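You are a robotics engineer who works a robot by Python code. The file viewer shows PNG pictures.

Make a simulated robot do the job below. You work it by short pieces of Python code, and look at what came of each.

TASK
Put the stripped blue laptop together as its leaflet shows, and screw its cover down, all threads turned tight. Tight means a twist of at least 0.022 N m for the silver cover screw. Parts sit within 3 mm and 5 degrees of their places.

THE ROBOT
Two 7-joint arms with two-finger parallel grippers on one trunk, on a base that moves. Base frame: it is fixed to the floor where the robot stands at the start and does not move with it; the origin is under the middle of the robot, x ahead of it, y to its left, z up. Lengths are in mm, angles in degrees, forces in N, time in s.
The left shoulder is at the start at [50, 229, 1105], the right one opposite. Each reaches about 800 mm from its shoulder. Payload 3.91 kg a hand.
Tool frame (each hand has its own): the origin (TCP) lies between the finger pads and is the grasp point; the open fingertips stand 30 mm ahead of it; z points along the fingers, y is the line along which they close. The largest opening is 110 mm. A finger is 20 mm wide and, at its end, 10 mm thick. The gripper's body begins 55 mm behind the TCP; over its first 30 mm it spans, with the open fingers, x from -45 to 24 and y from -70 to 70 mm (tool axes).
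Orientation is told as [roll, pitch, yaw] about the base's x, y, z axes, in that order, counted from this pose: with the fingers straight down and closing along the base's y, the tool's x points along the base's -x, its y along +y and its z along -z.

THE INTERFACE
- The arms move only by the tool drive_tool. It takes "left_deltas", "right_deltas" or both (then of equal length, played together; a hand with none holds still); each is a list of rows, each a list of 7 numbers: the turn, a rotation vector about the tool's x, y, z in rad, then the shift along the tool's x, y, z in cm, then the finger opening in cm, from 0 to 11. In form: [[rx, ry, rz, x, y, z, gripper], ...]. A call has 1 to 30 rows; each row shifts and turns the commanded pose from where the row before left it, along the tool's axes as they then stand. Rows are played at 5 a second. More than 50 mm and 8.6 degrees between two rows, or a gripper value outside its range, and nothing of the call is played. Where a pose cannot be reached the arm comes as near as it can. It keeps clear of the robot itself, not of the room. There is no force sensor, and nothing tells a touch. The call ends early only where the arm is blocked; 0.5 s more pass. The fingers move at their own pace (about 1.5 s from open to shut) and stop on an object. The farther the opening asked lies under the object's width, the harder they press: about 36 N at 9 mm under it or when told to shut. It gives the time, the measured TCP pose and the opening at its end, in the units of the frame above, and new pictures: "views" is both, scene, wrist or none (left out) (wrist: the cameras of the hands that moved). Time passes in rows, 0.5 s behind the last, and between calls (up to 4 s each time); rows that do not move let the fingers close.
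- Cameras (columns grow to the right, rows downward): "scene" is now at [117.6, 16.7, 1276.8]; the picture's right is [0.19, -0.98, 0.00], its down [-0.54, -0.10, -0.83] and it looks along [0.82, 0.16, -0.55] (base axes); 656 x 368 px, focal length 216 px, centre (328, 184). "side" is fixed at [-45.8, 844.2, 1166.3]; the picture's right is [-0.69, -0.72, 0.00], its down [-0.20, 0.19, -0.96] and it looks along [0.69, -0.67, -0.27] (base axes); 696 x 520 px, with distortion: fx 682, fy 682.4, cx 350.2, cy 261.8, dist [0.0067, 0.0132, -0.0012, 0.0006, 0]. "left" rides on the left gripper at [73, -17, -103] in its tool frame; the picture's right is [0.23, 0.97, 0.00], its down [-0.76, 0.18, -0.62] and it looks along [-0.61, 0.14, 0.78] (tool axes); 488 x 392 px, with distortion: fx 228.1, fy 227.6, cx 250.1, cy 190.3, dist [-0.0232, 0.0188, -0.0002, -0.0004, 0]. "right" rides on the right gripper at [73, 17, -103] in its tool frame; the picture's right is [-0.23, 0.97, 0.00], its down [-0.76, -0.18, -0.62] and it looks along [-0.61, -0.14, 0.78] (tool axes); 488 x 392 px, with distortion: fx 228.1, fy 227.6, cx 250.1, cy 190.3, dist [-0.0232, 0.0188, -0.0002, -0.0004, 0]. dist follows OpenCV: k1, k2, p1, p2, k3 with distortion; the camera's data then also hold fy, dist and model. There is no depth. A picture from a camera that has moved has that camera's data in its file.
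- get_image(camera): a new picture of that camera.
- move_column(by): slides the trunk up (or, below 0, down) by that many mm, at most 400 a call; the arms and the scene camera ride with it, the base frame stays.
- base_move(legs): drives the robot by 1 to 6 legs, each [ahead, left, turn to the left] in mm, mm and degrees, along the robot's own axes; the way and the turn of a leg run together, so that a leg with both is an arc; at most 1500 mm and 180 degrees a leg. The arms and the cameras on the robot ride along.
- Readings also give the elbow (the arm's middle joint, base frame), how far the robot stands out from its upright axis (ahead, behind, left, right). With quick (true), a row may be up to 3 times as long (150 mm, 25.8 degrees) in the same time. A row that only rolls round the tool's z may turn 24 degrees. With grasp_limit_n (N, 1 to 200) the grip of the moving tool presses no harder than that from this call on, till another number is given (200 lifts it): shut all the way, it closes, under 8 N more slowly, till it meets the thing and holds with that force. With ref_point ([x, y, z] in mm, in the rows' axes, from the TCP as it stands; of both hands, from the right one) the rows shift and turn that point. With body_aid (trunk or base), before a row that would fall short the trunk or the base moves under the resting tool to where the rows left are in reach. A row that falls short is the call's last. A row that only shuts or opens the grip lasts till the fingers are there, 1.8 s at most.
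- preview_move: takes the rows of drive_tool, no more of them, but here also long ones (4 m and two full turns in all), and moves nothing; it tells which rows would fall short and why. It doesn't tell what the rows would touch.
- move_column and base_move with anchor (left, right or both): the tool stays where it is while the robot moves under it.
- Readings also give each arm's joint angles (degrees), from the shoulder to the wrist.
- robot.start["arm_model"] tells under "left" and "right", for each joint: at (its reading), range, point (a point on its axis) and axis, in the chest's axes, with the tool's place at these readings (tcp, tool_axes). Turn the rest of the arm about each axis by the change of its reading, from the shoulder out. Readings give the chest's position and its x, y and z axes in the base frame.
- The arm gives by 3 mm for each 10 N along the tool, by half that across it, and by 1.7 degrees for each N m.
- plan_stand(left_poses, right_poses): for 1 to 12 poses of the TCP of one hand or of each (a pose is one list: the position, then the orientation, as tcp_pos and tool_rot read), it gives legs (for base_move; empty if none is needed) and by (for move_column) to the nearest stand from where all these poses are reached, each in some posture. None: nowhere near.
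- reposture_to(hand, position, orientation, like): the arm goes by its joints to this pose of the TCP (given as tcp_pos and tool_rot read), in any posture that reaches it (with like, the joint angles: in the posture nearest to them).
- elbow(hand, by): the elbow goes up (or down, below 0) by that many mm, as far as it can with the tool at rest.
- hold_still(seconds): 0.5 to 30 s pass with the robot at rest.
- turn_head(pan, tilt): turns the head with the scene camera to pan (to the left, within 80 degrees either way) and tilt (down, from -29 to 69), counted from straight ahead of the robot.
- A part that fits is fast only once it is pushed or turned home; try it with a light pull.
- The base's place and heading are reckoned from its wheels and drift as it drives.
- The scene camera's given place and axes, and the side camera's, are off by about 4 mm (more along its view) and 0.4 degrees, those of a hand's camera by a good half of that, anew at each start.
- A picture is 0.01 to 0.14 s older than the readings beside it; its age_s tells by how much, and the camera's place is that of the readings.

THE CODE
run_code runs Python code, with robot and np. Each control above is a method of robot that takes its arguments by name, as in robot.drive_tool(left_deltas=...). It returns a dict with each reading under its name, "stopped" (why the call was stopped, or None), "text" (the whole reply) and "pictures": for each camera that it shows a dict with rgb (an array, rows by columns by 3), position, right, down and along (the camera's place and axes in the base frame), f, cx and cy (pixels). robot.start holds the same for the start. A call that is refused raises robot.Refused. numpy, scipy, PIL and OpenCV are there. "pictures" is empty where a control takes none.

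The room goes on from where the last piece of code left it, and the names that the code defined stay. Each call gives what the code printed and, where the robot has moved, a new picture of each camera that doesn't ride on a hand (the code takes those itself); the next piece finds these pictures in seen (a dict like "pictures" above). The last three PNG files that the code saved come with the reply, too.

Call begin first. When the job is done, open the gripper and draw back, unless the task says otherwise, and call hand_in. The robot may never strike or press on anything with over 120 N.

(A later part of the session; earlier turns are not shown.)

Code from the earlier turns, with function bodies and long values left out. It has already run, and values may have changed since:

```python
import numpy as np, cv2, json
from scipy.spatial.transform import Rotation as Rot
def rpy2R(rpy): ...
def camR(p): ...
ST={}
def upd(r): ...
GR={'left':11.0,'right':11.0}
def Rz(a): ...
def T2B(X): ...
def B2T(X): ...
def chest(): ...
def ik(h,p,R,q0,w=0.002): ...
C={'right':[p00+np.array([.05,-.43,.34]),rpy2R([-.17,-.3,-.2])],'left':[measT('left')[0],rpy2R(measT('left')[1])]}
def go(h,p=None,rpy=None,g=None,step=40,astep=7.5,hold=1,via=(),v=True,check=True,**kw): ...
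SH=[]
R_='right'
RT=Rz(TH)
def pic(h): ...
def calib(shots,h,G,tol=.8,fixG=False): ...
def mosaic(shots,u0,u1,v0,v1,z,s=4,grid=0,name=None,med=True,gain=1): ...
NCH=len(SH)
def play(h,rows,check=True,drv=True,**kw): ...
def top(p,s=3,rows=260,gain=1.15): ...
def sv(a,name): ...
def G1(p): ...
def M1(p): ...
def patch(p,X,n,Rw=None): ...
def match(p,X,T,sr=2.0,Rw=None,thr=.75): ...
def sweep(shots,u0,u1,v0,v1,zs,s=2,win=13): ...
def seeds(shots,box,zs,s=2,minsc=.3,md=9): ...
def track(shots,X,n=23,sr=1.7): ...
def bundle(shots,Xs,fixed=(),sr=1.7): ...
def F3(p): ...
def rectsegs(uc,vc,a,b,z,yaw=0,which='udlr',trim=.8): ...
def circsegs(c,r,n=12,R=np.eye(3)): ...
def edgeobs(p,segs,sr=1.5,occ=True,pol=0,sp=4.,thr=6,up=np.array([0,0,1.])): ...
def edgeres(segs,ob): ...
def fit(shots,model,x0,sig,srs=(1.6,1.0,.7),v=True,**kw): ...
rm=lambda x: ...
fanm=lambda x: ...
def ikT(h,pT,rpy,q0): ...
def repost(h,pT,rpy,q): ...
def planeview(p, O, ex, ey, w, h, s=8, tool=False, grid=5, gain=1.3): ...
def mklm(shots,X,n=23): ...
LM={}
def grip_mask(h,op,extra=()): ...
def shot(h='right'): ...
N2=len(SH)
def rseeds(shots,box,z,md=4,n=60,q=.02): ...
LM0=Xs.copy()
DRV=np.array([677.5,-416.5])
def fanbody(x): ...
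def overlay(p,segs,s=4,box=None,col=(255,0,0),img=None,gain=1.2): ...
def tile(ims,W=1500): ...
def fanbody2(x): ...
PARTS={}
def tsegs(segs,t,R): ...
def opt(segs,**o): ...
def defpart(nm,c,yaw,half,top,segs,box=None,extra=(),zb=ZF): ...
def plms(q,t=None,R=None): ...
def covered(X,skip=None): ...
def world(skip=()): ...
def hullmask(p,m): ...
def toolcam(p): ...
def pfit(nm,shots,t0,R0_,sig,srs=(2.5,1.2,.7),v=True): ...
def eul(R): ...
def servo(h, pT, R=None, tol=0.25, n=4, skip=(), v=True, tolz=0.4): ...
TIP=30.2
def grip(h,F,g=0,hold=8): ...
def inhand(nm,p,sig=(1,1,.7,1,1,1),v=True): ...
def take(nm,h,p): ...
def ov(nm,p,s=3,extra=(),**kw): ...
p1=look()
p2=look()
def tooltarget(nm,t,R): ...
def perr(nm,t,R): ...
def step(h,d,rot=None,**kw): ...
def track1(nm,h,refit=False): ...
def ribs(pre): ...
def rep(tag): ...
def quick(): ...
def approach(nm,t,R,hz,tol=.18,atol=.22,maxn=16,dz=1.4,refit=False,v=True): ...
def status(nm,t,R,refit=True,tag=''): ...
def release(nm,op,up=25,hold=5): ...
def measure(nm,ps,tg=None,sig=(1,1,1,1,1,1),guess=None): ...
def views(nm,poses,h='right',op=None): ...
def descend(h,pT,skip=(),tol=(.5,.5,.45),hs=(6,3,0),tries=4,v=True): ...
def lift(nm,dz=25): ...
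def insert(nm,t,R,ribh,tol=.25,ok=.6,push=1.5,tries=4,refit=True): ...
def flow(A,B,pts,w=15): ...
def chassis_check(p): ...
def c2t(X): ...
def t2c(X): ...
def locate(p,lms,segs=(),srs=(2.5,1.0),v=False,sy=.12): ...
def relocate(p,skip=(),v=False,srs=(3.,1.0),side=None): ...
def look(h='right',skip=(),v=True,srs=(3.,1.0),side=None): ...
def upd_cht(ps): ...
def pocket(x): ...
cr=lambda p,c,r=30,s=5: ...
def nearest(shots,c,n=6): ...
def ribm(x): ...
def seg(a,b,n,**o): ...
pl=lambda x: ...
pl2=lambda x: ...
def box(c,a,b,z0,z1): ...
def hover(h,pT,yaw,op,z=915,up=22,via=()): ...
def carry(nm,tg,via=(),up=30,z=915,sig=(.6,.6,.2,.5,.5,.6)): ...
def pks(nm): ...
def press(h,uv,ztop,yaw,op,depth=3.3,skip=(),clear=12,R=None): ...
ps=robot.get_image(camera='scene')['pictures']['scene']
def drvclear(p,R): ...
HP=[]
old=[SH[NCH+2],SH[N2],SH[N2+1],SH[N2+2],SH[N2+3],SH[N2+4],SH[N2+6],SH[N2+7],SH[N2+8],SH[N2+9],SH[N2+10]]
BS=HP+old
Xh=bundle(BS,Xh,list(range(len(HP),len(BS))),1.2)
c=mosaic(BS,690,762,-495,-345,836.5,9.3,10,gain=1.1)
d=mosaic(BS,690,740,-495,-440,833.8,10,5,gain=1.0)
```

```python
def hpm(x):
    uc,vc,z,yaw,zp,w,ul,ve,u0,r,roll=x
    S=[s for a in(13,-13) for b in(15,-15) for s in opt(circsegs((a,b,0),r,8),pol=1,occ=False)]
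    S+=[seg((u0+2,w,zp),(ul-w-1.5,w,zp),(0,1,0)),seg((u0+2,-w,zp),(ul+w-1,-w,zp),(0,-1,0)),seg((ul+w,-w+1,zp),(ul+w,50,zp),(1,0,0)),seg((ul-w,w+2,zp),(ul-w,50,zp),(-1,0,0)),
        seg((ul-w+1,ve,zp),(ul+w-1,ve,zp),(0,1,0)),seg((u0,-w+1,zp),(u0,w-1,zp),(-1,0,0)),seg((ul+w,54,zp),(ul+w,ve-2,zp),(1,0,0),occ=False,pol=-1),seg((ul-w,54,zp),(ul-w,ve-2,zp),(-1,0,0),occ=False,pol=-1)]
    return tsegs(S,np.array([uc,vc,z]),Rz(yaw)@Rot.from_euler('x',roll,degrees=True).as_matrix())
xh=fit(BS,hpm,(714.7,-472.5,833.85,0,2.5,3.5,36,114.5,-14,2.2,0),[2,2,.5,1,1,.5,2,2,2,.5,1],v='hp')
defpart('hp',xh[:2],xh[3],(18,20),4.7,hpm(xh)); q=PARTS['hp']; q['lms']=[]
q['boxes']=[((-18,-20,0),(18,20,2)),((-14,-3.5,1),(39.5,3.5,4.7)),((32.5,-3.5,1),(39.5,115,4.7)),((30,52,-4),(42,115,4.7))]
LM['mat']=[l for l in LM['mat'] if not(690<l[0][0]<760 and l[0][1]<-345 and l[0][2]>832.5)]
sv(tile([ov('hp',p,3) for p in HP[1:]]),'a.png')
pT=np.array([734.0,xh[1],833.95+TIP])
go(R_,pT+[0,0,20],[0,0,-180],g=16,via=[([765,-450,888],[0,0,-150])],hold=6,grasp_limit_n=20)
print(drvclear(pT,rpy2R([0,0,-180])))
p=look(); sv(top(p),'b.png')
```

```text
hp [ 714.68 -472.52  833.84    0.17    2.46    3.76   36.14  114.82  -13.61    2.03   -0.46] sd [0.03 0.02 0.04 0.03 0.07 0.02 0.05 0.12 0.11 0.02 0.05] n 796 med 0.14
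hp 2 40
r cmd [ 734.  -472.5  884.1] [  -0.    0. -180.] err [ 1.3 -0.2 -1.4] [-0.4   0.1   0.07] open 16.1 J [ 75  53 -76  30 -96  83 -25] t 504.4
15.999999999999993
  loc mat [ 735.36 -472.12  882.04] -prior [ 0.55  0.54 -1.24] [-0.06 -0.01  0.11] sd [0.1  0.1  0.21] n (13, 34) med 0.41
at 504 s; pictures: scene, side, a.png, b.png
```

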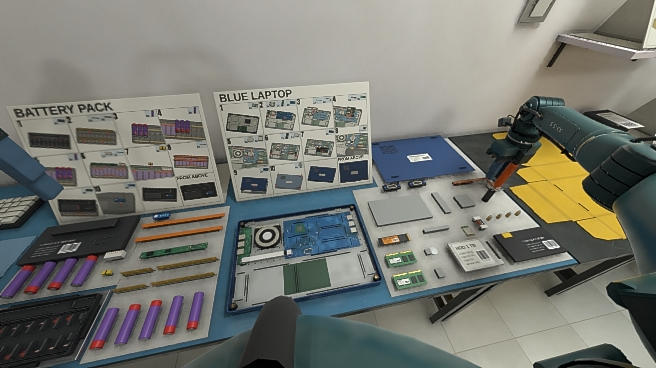

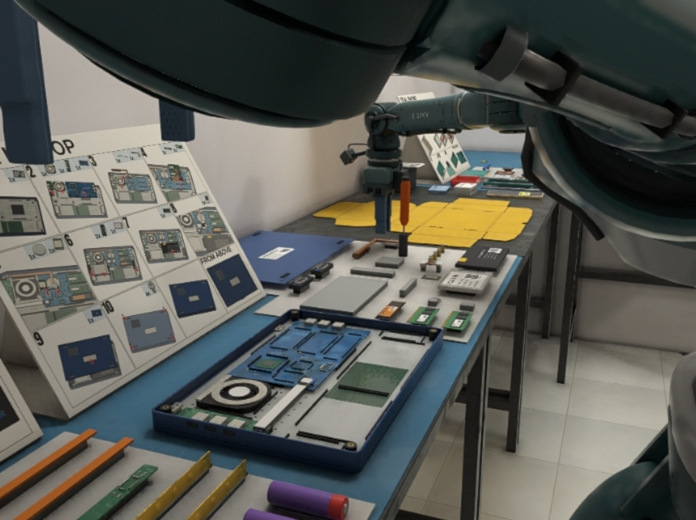

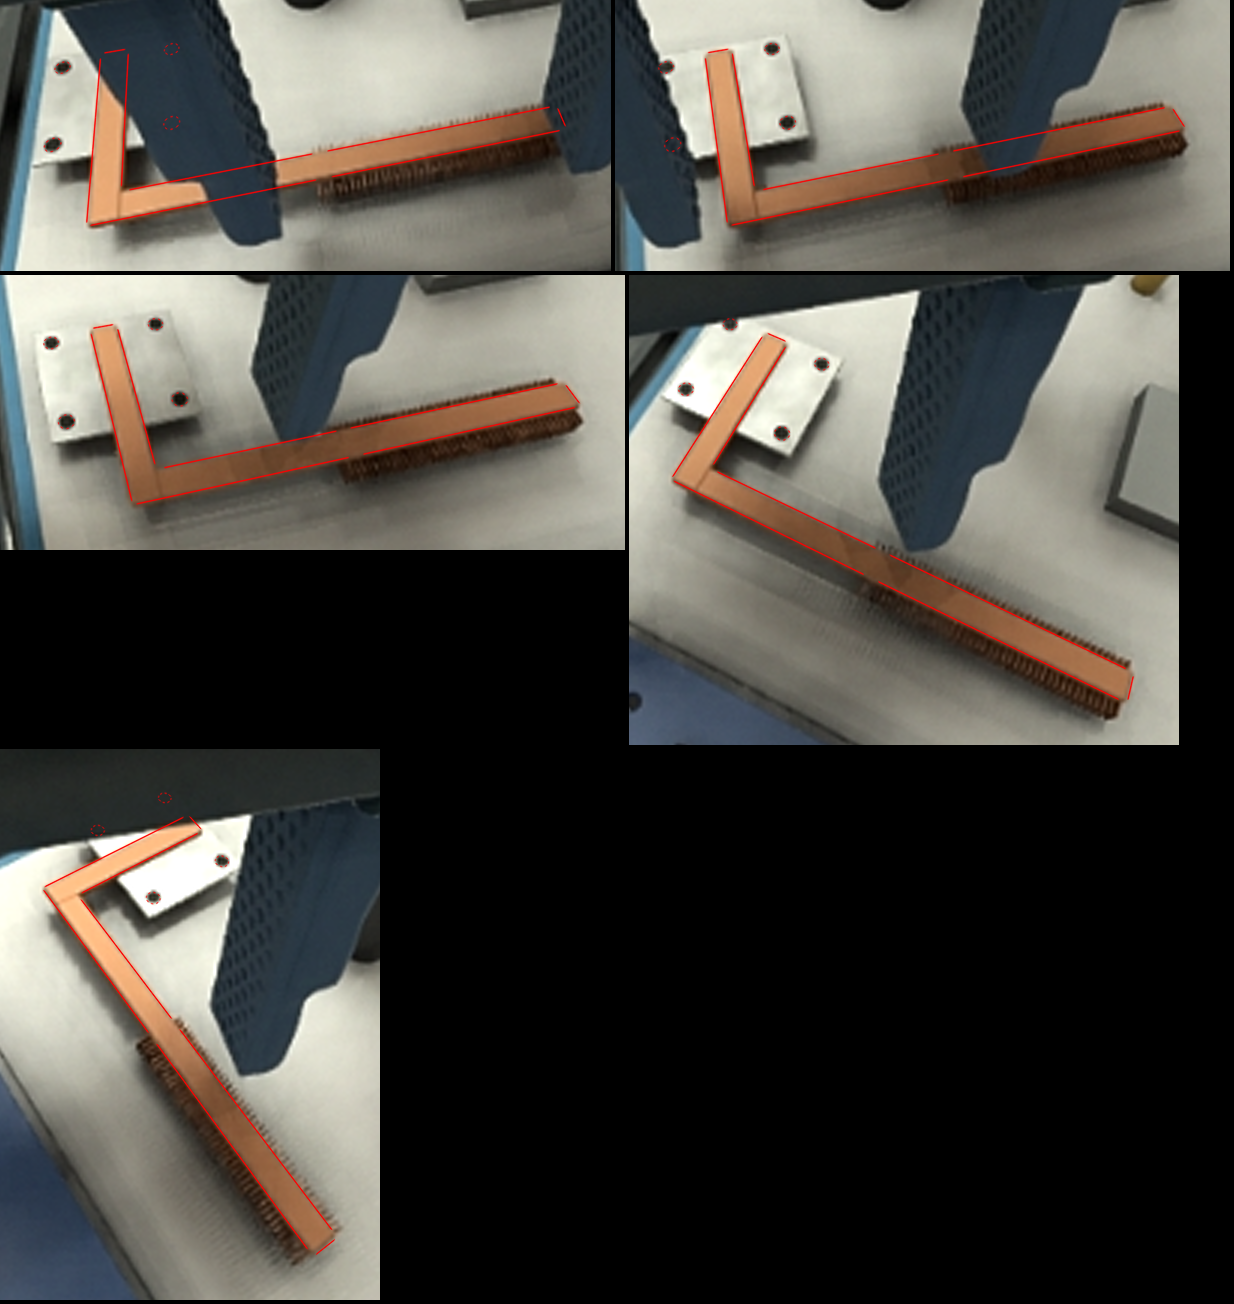

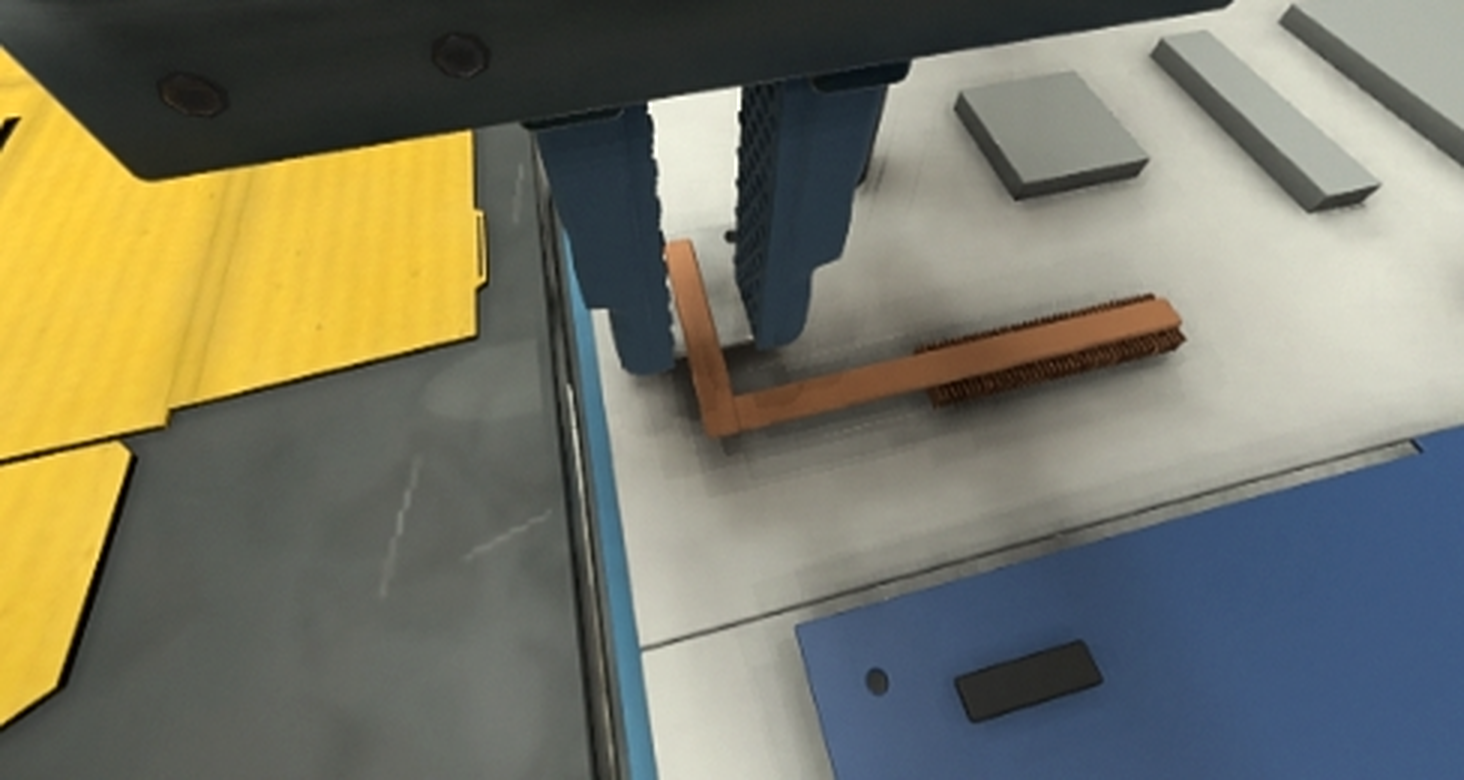

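```python
q=PARTS['hp']; Rr=Rz(xh[3])@Rot.from_euler('x',xh[10],degrees=True).as_matrix(); tt=np.array([xh[0],xh[1],xh[2]])-Rr@[0,0,2.0]
q['segs']=tsegs(hpm(xh),-Rr.T@tt,Rr.T); q['t'],q['R']=tt,Rr
pT=np.array([733.8,xh[1],834.0+TIP])
p=descend(R_,pT,tol=(1,.7,.3),tries=5); take('hp',R_,p); grip(R_,30); p=lift('hp',10)
```

```text
descend e [-0.49 -1.1   0.19] n (13, 30) [   0.31   -0.01 -179.81]
  descend e [-1.09  0.52 -0.33] n (13, 31) [   0.3    -0.08 -179.78]
  descend e [ 0.45  0.39 -0.23] n (13, 32) [   0.3    -0.07 -179.79]
  expected [-18.63  -0.61  32.61]
  grip: opening 7.0
  pfit hp d [ 0.35 -4.1   1.49  2.07  1.7  -0.63] sd [0.7  0.36 1.56 0.81 1.18 0.35] n 0 57 med 0.40
  in hand [-18.29   3.48  31.11] world [ 715.06 -475.96  832.4 ] [ 1.65  1.71 -0.56]
  pfit hp d [ 0.12  0.    0.02 -2.84  0.04 -0.93] sd [0.31 0.6  0.29 1.   0.9  0.39] n 0 50 med 0.38
  in hand [-18.17   3.48  31.1 ] world [ 715.18 -476.05  842.6 ] [-1.22  1.75 -1.49]
  opening 7.0
at 512 s; pictures: scene, side, a.png
```

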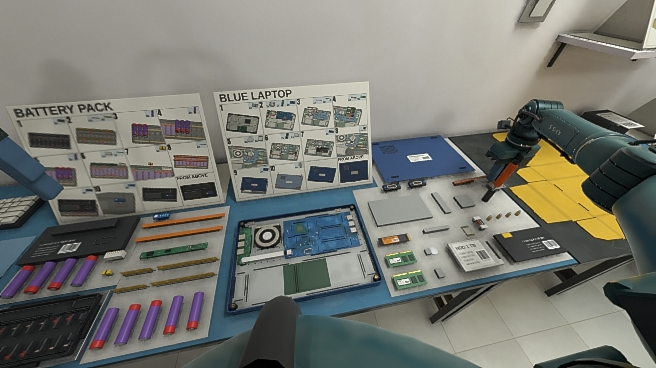

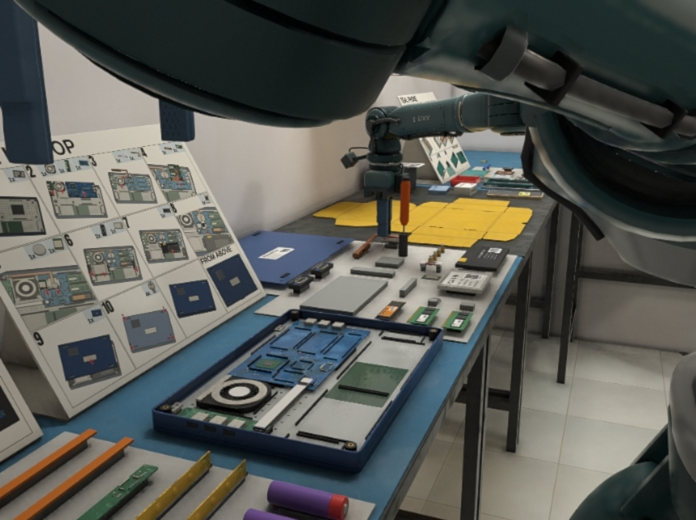

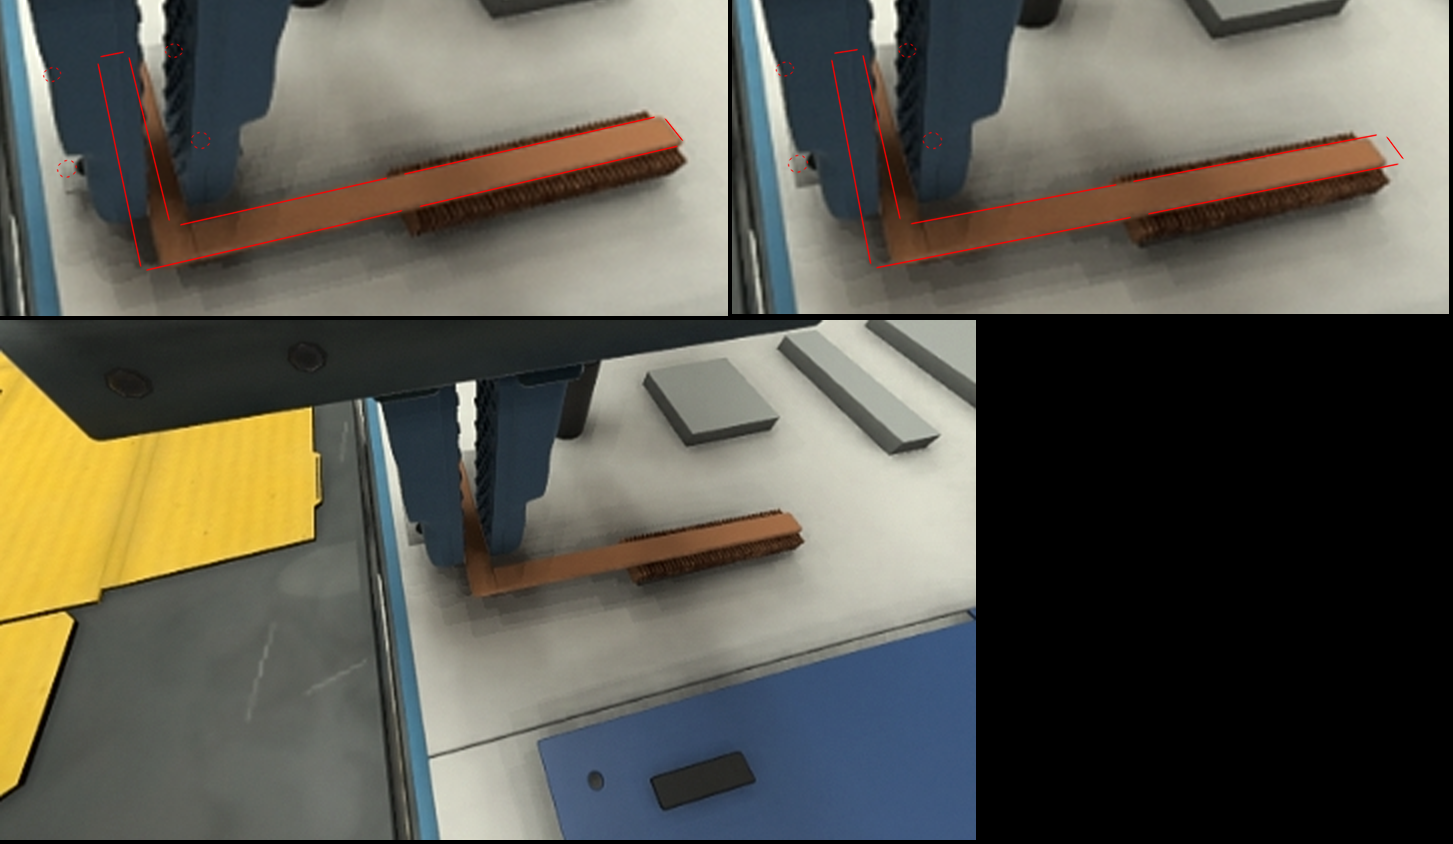

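```python
pk=SH[-3]; print(pk['open'],SH[-2]['open'])
gR0=pk['tR'].T@Rr; gt0=np.array([-18.63,-0.25,32.61])
def hpfit(p,show=True):
    best=None; tc=toolcam(p)
    for roll in np.arange(-12,2,1.5):
        Rx=gR0@Rot.from_euler('x',roll,degrees=True).as_matrix(); t=gt0+gR0@[0,0,3.2]-Rx@[0,0,3.2]
        sg=tsegs(PARTS['hp']['segs'],t,Rx); ob=edgeobs(tc,sg,.9,sp=3,thr=10)
        sc=(np.abs(edgeres(sg,ob))<.5).sum() if ob else 0
        if best is None or sc>best[0]: best=(sc,roll,t,Rx)
    q=PARTS['hp']; q['gt'],q['gR']=pfit('hp',[tc],best[2],best[3],(.3,.15,.15,1.5,.2,.3),srs=(1.2,.7))
    q['t']=p['tp']+p['tR']@q['gt']; q['R']=p['tR']@q['gR']; print(best[:2],q['gt'].round(2),eul(q['R']).round(2))
hpfit(SH[-2]); a1=ov('hp',SH[-2],4); hpfit(SH[-1]); a2=ov('hp',SH[-1],4)
upd(robot.hold_still(seconds=2)); p=look(); hpfit(p)
sv(tile([a1,a2,ov('hp',p,4)]),'a.png')
```

```text
16.1 7.0
  pfit hp d [ 0.05 -0.07  0.01  0.25  0.15  0.02] sd [0.13 0.17 0.15 0.2  0.26 0.11] n 0 54 med 0.74
(np.int64(53), np.float64(0.0)) [-18.58  -0.18  32.6 ] [-0.16  0.14  0.07]
  pfit hp d [ 0.23 -0.08 -0.01 -0.5   0.23  0.16] sd [0.15 0.18 0.15 0.21 0.36 0.12] n 0 57 med 0.68
(np.int64(32), np.float64(-4.5)) [-18.4    0.08  32.61] [-5.42  0.24  0.19]
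  loc mat [ 733.4  -472.34  873.71] -prior [ 0.2   0.46 -0.89] [-0.01  0.01  0.03] sd [0.09 0.17 0.39] n (13, 0) med 0.26
  pfit hp d [ 0.27 -0.07 -0.02 -0.42  0.18  0.19] sd [0.14 0.17 0.15 0.2  0.3  0.11] n 0 56 med 0.67
(np.int64(35), np.float64(-4.5)) [-18.36   0.07  32.61] [-5.33  0.19  0.26]
at 514 s; pictures: scene, side, a.png
```

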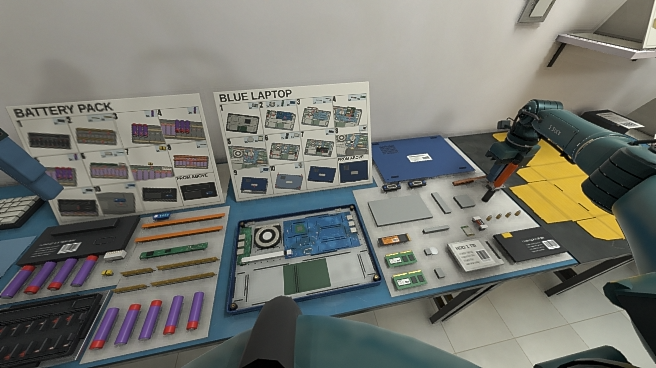

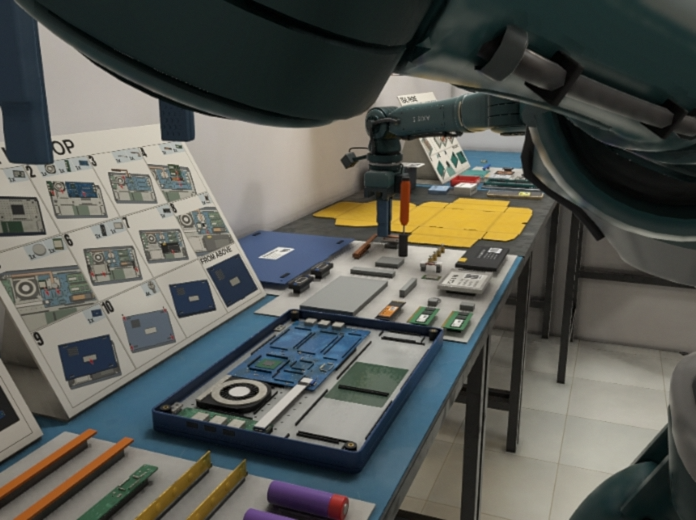

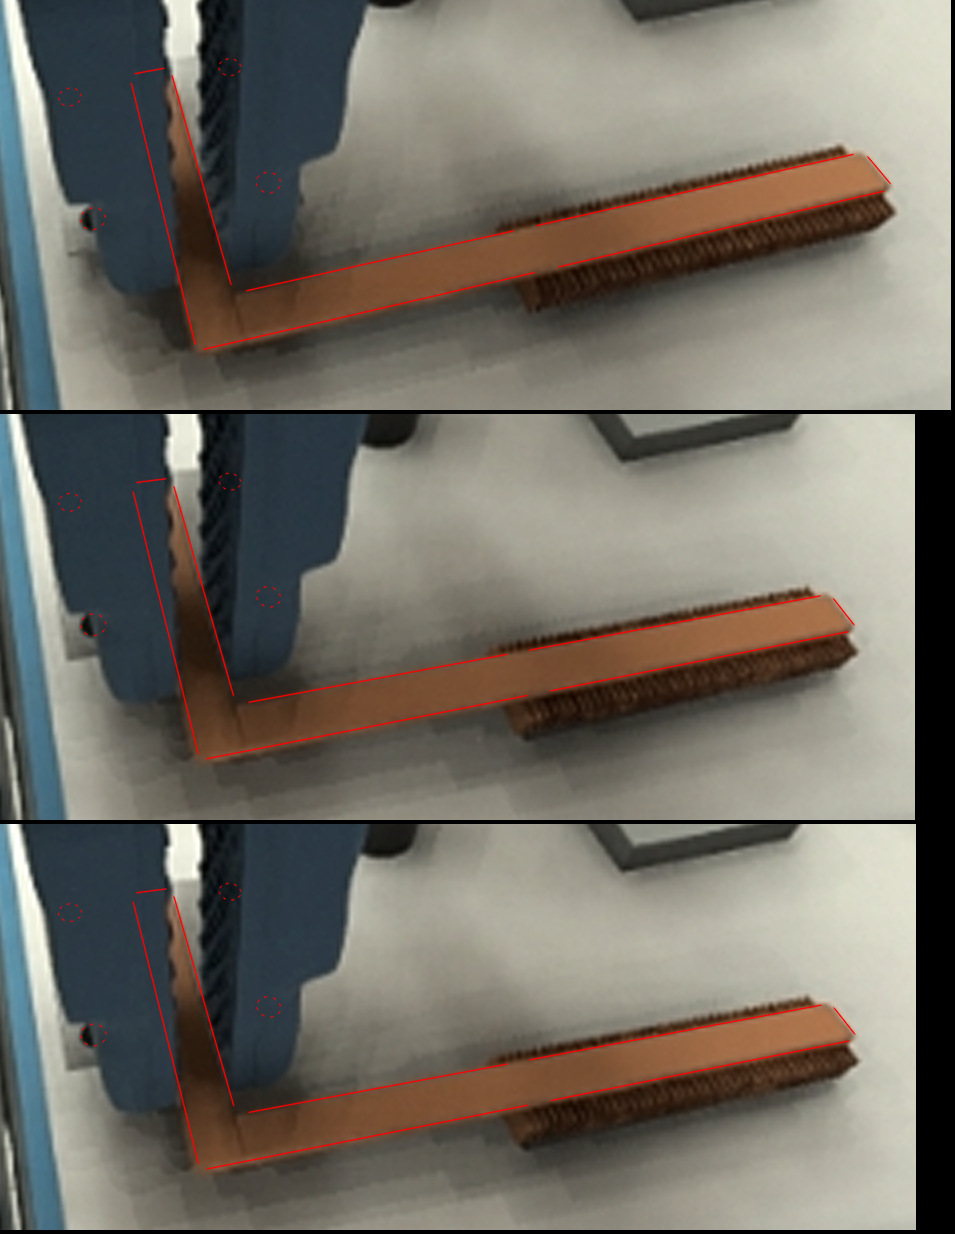

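```python
ims=[]
for dz in (3,4):
    step(R_,np.array([0,0,dz]),hold=3); p=look(v=False); hpfit(p); print(p['open']); ims.append(ov('hp',p,4))
    if eul(PARTS['hp']['R'])[0]<-7.5: break
sv(tile(ims),'a.png')
```

```text
pfit hp d [ 0.26 -0.07 -0.01  0.61  0.21  0.16] sd [0.15 0.17 0.15 0.21 0.33 0.12] n 0 56 med 0.82
(np.int64(43), np.float64(-6.0)) [-18.38   0.15  32.59] [-5.81  0.22  0.19]
7.0
  pfit hp d [ 2.59 -0.04  0.    4.33  0.06 -0.14] sd [0.26 0.15 0.15 0.82 0.21 0.3 ] n 0 48 med 1.78
(np.int64(15), np.float64(-10.5)) [-16.04   0.37  32.54] [-6.58  0.02 -0.08]
0.0
at 516 s; pictures: scene, side, a.png
```

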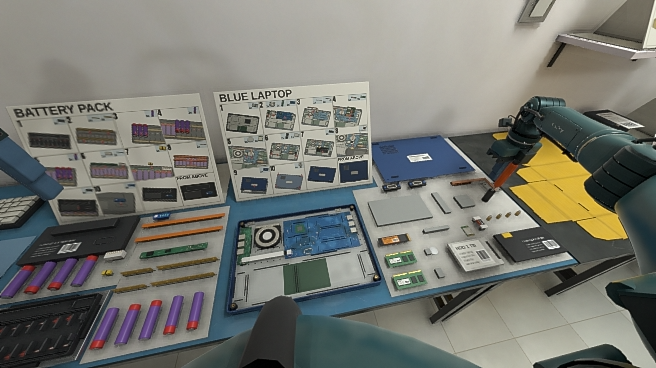

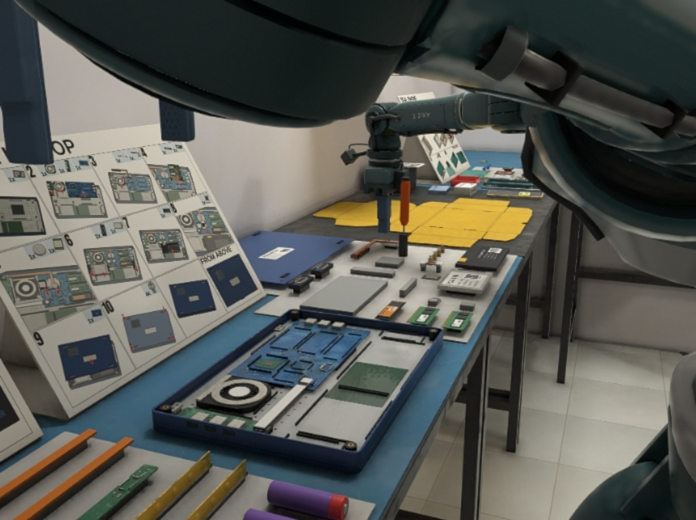

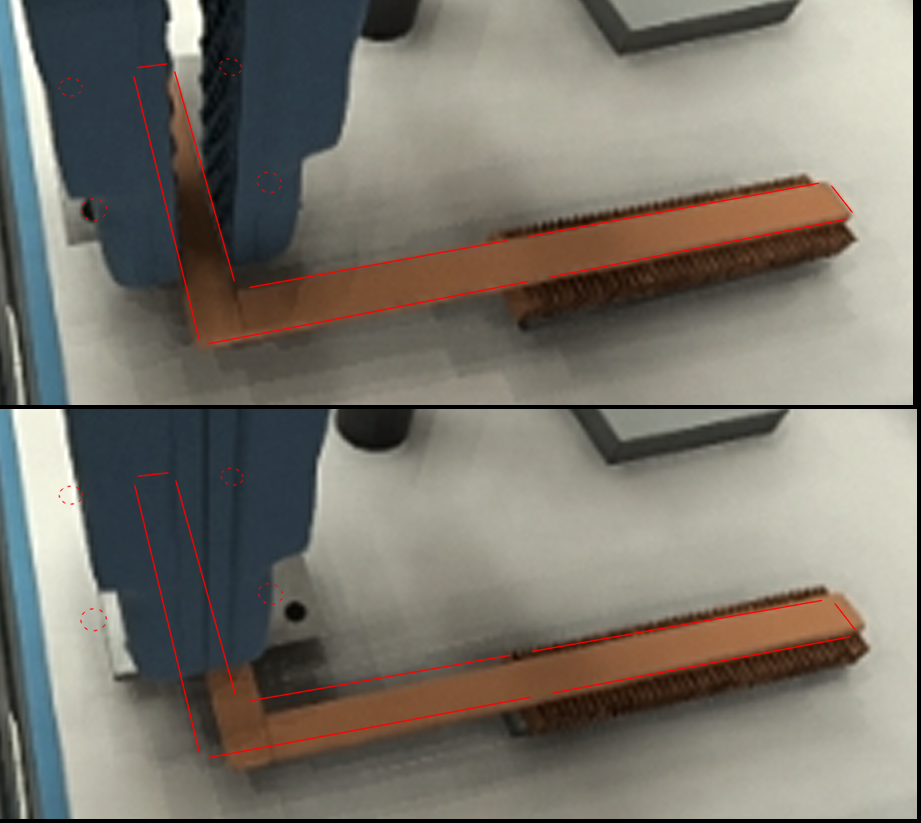

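```python
q=PARTS['hp']; q['held']=None; q['t'],q['R']=tt.copy(),Rr.copy()
ps=[]
for pp,rp in [([745,-475,890],[0,0,-180]),([760,-450,888],[0,0,-180]),([760,-450,888],[0,10,-140])]:
    go(R_,pp,rp,g=64,v=False,hold=5,via=[([*C[R_][0][:2],890],None)]); ps.append(look(skip=('hp',)))
q['t'],q['R']=pfit('hp',ps,q['t'],q['R'],(3,3,.5,1,1,2),srs=(4,2.5,1.2,.7)); print(q['t'],eul(q['R']))
sv(tile([ov('hp',p,4) for p in ps]),'a.png')
```

```text
loc mat [ 746.5  -474.13  888.77] -prior [ 0.34  1.35 -1.05] [-0.   -0.    0.05] sd [0.12 0.2  0.45] n (13, 0) med 0.28
  loc mat [ 761.15 -449.78  885.29] -prior [ 0.85 -0.49 -1.27] [-0.04  0.    0.06] sd [0.1  0.05 0.31] n (15, 6) med 0.25
  loc mat [ 762.07 -448.94  887.27] -prior [ 0.69  1.13 -0.43] [-0.06 -0.11  0.17] sd [0.08 0.1  0.26] n (21, 0) med 0.51
  pfit hp d [-0.75 -1.66  1.94 -0.45  1.89 -0.73] sd [0.17 0.06 0.26 0.27 0.37 0.12] n 0 177 med 0.66
[ 713.94 -474.18  833.79] [-0.93  1.88 -0.59]
at 522 s; pictures: scene, side, a.png
```

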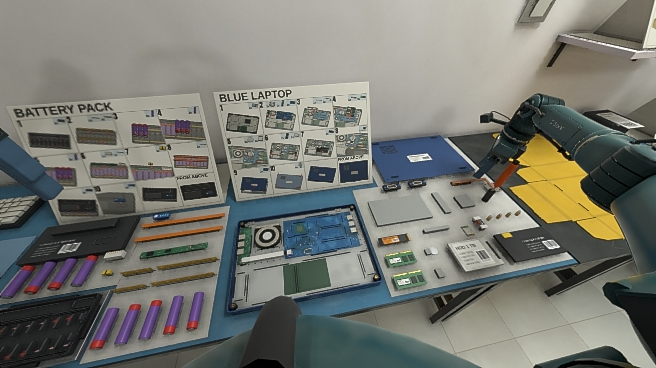

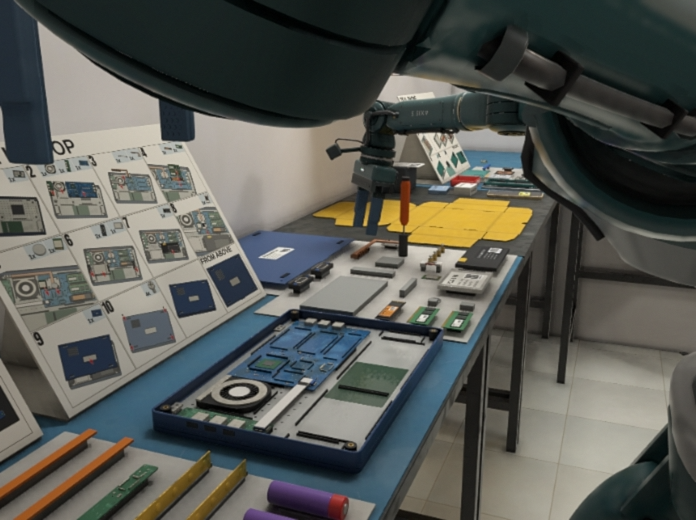

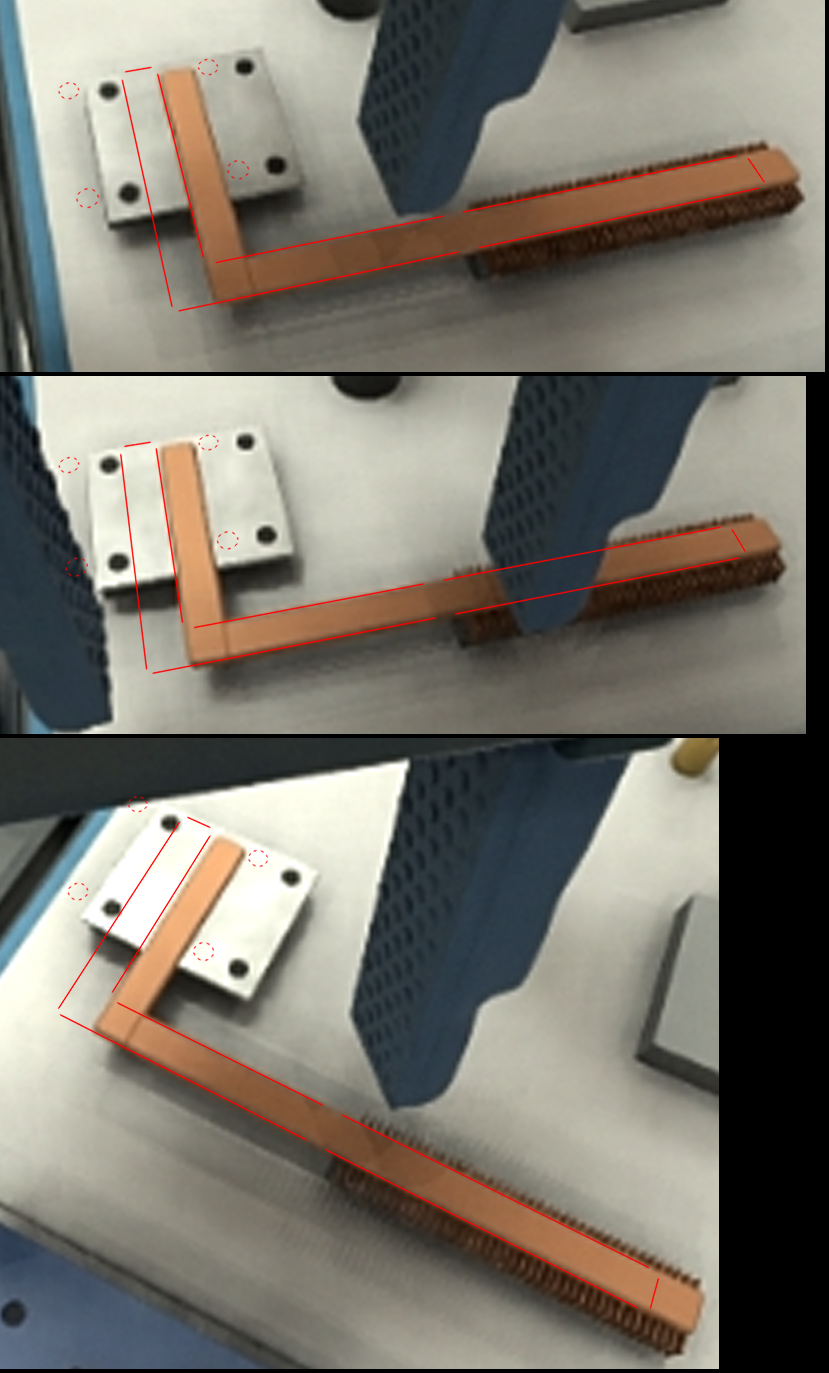

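```python
q['t'],q['R']=pfit('hp',ps,tt+[1.5,6.5,0],Rr.copy(),(3,3,.15,.5,.3,2),srs=(2,1.5,1.0,.7)); print(q['t'],eul(q['R']))
sv(tile([ov('hp',p,3) for p in ps]),'b.png')
yaw=eul(q['R'])[2]; c=q['t']+q['R']@[16.5,0,0]
pT=np.array([c[0],c[1],831.7+TIP])
go(R_,pT+[0,0,20],[0,0,-180+yaw],g=48,hold=4)
p=descend(R_,pT,tol=(1,.9,.3),tries=5); take('hp',R_,p); grip(R_,40)
p1=look(v=False); inhand('hp',p1,(.7,.7,.15,.5,.3,.7)); a1=ov('hp',p1,3.5)
step(R_,np.array([0,0,3.]),hold=3); p2=look(v=False); inhand('hp',p2,(.3,.3,.15,1.5,1,.3))
sv(tile([a1,ov('hp',p2,3.5)]),'a.png')
```

```text
pfit hp d [-2.44 -0.12 -0.01  0.14 -0.11 -1.07] sd [0.07 0.03 0.1  0.13 0.14 0.07] n 0 298 med 0.73
[ 713.74 -466.16  831.83] [-0.32 -0.12 -0.9 ]
Traceback (most recent call last):
  File "code74", line 6, in <module>
    go(R_,pT+[0,0,20],[0,0,-180+yaw],g=48,hold=4)
    ~~^^^^^^^^^^^^^^^^^^^^^^^^^^^^^^^^^^^^^^^^^^^
  File "code17", line 37, in go
    r=play(h,rows+[[0,0,0,0,0,0,GR[h]]]*hold,check,**kw)
  File "code22", line 17, in play
    if drvclear(p,R)<6: raise RuntimeError('driver too near at %s'%p)
                        ^^^^^^^^^^^^^^^^^^^^^^^^^^^^^^^^^^^^^^^^^^^^^
RuntimeError: driver too near at [ 748.42 -456.38  885.63]
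at 522 s; pictures: b.png
```

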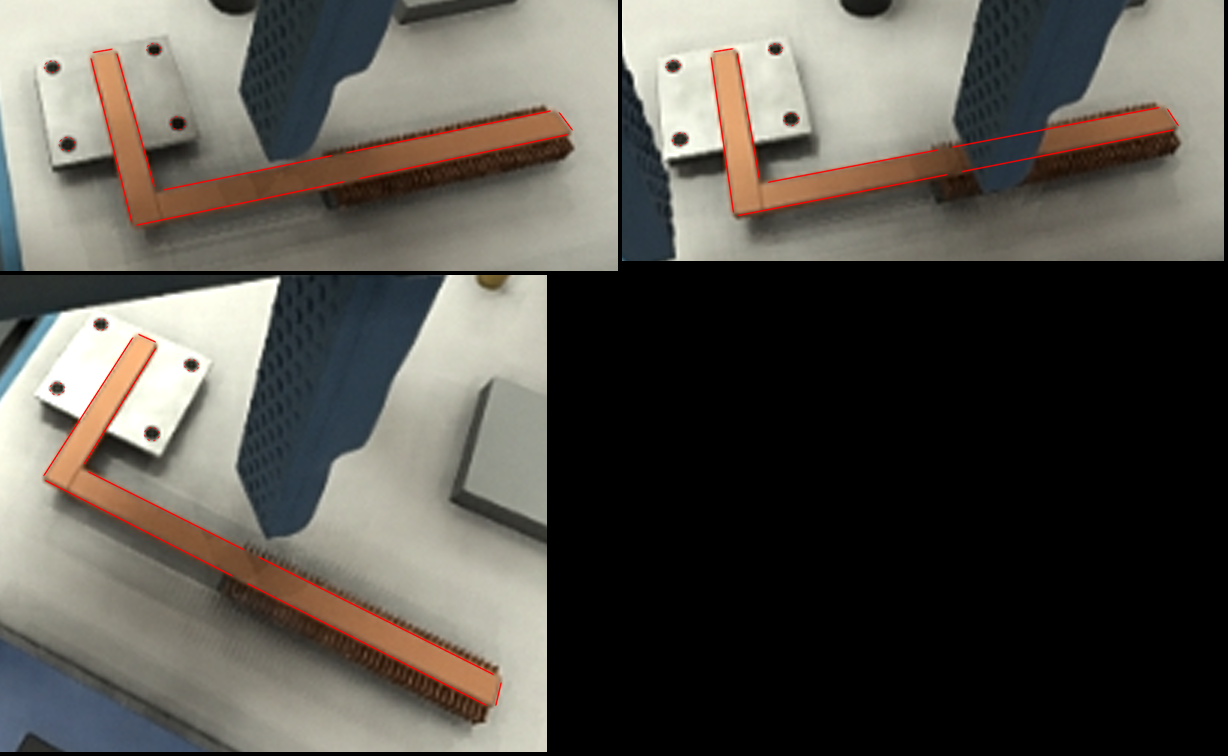

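```python
pT=np.array([c[0],c[1],832.05+TIP])
go(R_,pT+[0,0,20],[0,0,-180+yaw],g=48,hold=4,via=[([768,-460,888],[0,0,-180+yaw])])
p=descend(R_,pT,tol=(1,.9,.2),tries=6); take('hp',R_,p); grip(R_,60)
p1=look(v=False); inhand('hp',p1,(.7,.7,.15,.5,.3,.7)); a1=ov('hp',p1,3.5)
step(R_,np.array([0,0,3.]),hold=3); p2=look(v=False); inhand('hp',p2,(.3,.3,.15,1.5,1,.3))
sv(tile([a1,ov('hp',p2,3.5)]),'a.png')
```

```text
Traceback (most recent call last):
  File "code75", line 3, in <module>
    go(R_,pT+[0,0,20],[0,0,-180+yaw],g=48,hold=4,via=[([768,-460,888],[0,0,-180+yaw])])
    ~~^^^^^^^^^^^^^^^^^^^^^^^^^^^^^^^^^^^^^^^^^^^^^^^^^^^^^^^^^^^^^^^^^^^^^^^^^^^^^^^^^
  File "code17", line 37, in go
    r=play(h,rows+[[0,0,0,0,0,0,GR[h]]]*hold,check,**kw)
  File "code22", line 19, in play
    return _play(h,rows,check,**kw)
  File "code17", line 28, in play
    if not t.startswith('every'): raise RuntimeError(t)
                                  ^^^^^^^^^^^^^^^^^^^^^
RuntimeError: right hand would fall short: row 6 (row 6: the arm is stretched; short by 3.0 mm and 5.0 degrees; another posture of the arm reaches the last pose; with body_aid the robot looks for a place from which the rows are in reach)
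at 522 s; pictures: scene, side
```

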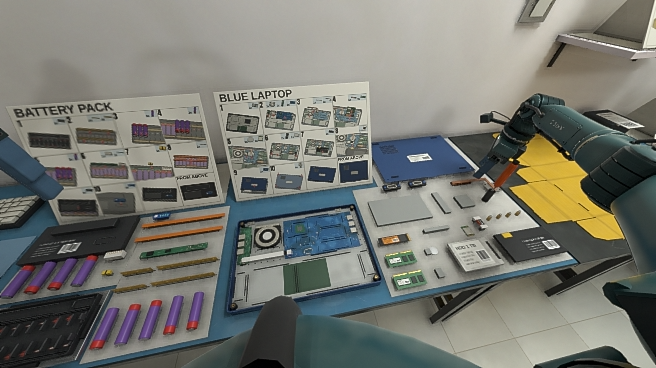

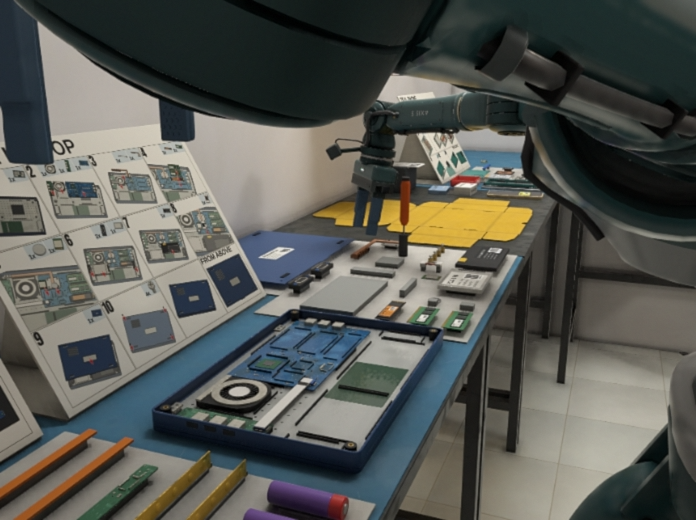

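```python
go(R_,pT+[0,0,20],[0,0,-180+yaw],g=48,hold=4,via=[([760,-450,888],[0,0,-180+yaw]),([745,-466,886],None)])
p=descend(R_,pT,tol=(1,.9,.2),tries=6); take('hp',R_,p); grip(R_,60)
p1=look(v=False); inhand('hp',p1,(.7,.7,.15,.5,.3,.7)); a1=ov('hp',p1,3.5)
step(R_,np.array([0,0,3.]),hold=3); p2=look(v=False); inhand('hp',p2,(.3,.3,.15,1.5,1,.3))
sv(tile([a1,ov('hp',p2,3.5)]),'a.png')
```

```text
r cmd [ 730.2 -466.4  882.2] [ -0.    0.  179.1] err [ 2.9  2.2 -1. ] [-0.3   0.1  -0.03] open 47.9 J [ 74  56 -76  36 -96  83 -20] t 524.2
  descend e [-0.02  0.49 -0.28] n (10, 67) [  0.24  -0.07 179.2 ]
  descend e [-0.04  0.52 -0.33] n (10, 67) [  0.23  -0.07 179.2 ]
  descend e [-0.11  0.31 -0.88] n (10, 67) [  0.25  -0.08 179.2 ]
  descend e [-0.67 -0.15 -0.21] n (10, 65) [  0.23  -0.05 179.21]
  descend e [-0.7  -0.19 -0.2 ] n (10, 65) [  0.23  -0.04 179.21]
  descend e [-0.51 -0.3  -0.74] n (10, 67) [  0.23  -0.05 179.23]
  expected [-16.98   0.14  31.18]
  grip: opening 6.8
  pfit hp d [ 0.38 -3.04  0.01  1.84  0.07 -0.43] sd [0.14 0.15 0.15 0.19 0.3  0.1 ] n 0 62 med 0.58
  in hand [-16.61   3.18  31.16] world [ 714.12 -468.64  830.99] [ 1.56 -0.02 -1.43]
  pfit hp d [-0.37 -0.23  0.03  0.59  1.25 -0.23] sd [0.28 0.14 0.15 0.33 0.92 0.13] n 0 62 med 0.41
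  in hand [-16.98   3.4   31.14] world [ 713.71 -469.12  834.13] [ 2.15  1.24 -1.62]
at 537 s; pictures: scene, side, a.png
```

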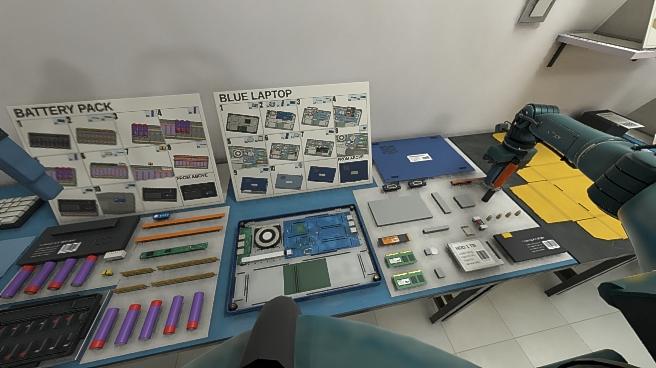

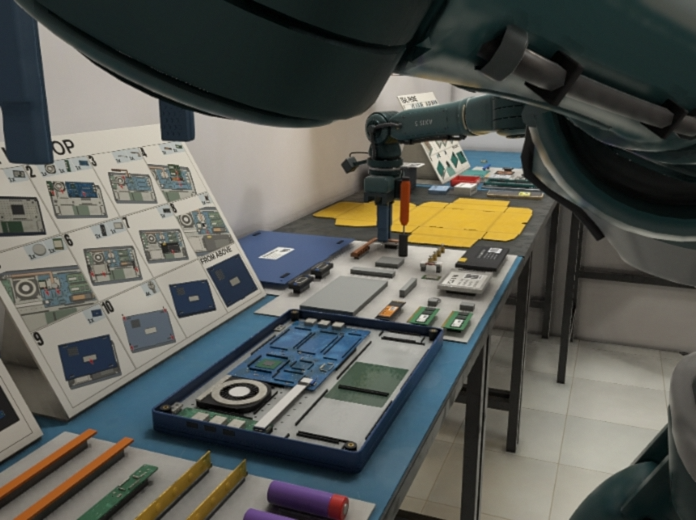

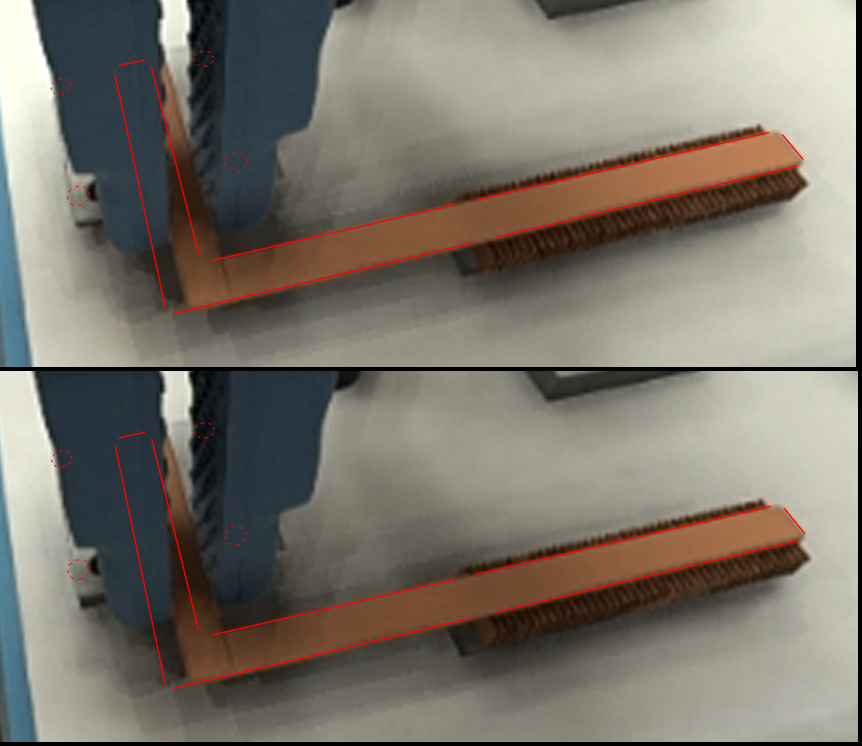

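```python
gR0=p['tR'].T@Rz(-.9); gt0=np.array([-17.0,-.2,32.0])
def hpfit(p,show=True):
    best=None; tc=toolcam(p)
    for roll in np.arange(-6,3.1,1.):
        Rx=gR0@Rot.from_euler('x',roll,degrees=True).as_matrix(); t=gt0+gR0@[0,0,3.2]-Rx@[0,0,3.2]
        sg=tsegs(PARTS['hp']['segs'],t,Rx); ob=edgeobs(tc,sg,.9,sp=3,thr=10)
        sc=(np.abs(edgeres(sg,ob))<.5).sum() if ob else 0
        if best is None or sc>best[0]: best=(sc,roll,t,Rx)
    q=PARTS['hp']; q['gt'],q['gR']=pfit('hp',[tc],best[2],best[3],(.5,.15,.15,1.5,.2,.4),srs=(1.2,.7),v=False)
    q['t']=p['tp']+p['tR']@q['gt']; q['R']=p['tR']@q['gR']; print(best[:2],q['gt'].round(2),q['t'].round(2),eul(q['R']).round(2),p['open'])
hpfit(p1); hpfit(p2)
ims=[ov('hp',p2,3.5)]
for dz in (2,3):
    step(R_,np.array([0,0,dz]),hold=4); p3=look(v=False); hpfit(p3); ims.append(ov('hp',p3,3.5))
    if eul(PARTS['hp']['R'])[0]<-2.5: break
sv(tile(ims),'a.png')
```

```text
(np.int64(53), np.float64(0.0)) [-17.15  -0.17  31.98] [ 713.63 -465.29  830.16] [ 0.19  0.14 -0.93] 6.8
(np.int64(54), np.float64(0.0)) [-17.12  -0.19  31.98] [ 713.63 -465.52  833.27] [ 0.14  0.14 -0.9 ] 6.8
(np.int64(56), np.float64(0.0)) [-17.11  -0.18  31.98] [ 713.65 -465.59  835.09] [ 0.13  0.15 -0.93] 6.8
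(np.int64(52), np.float64(0.0)) [-17.08  -0.2   31.98] [ 713.63 -465.83  838.35] [ 0.11  0.15 -0.94] 6.8
at 539 s; pictures: scene, side, a.png
```

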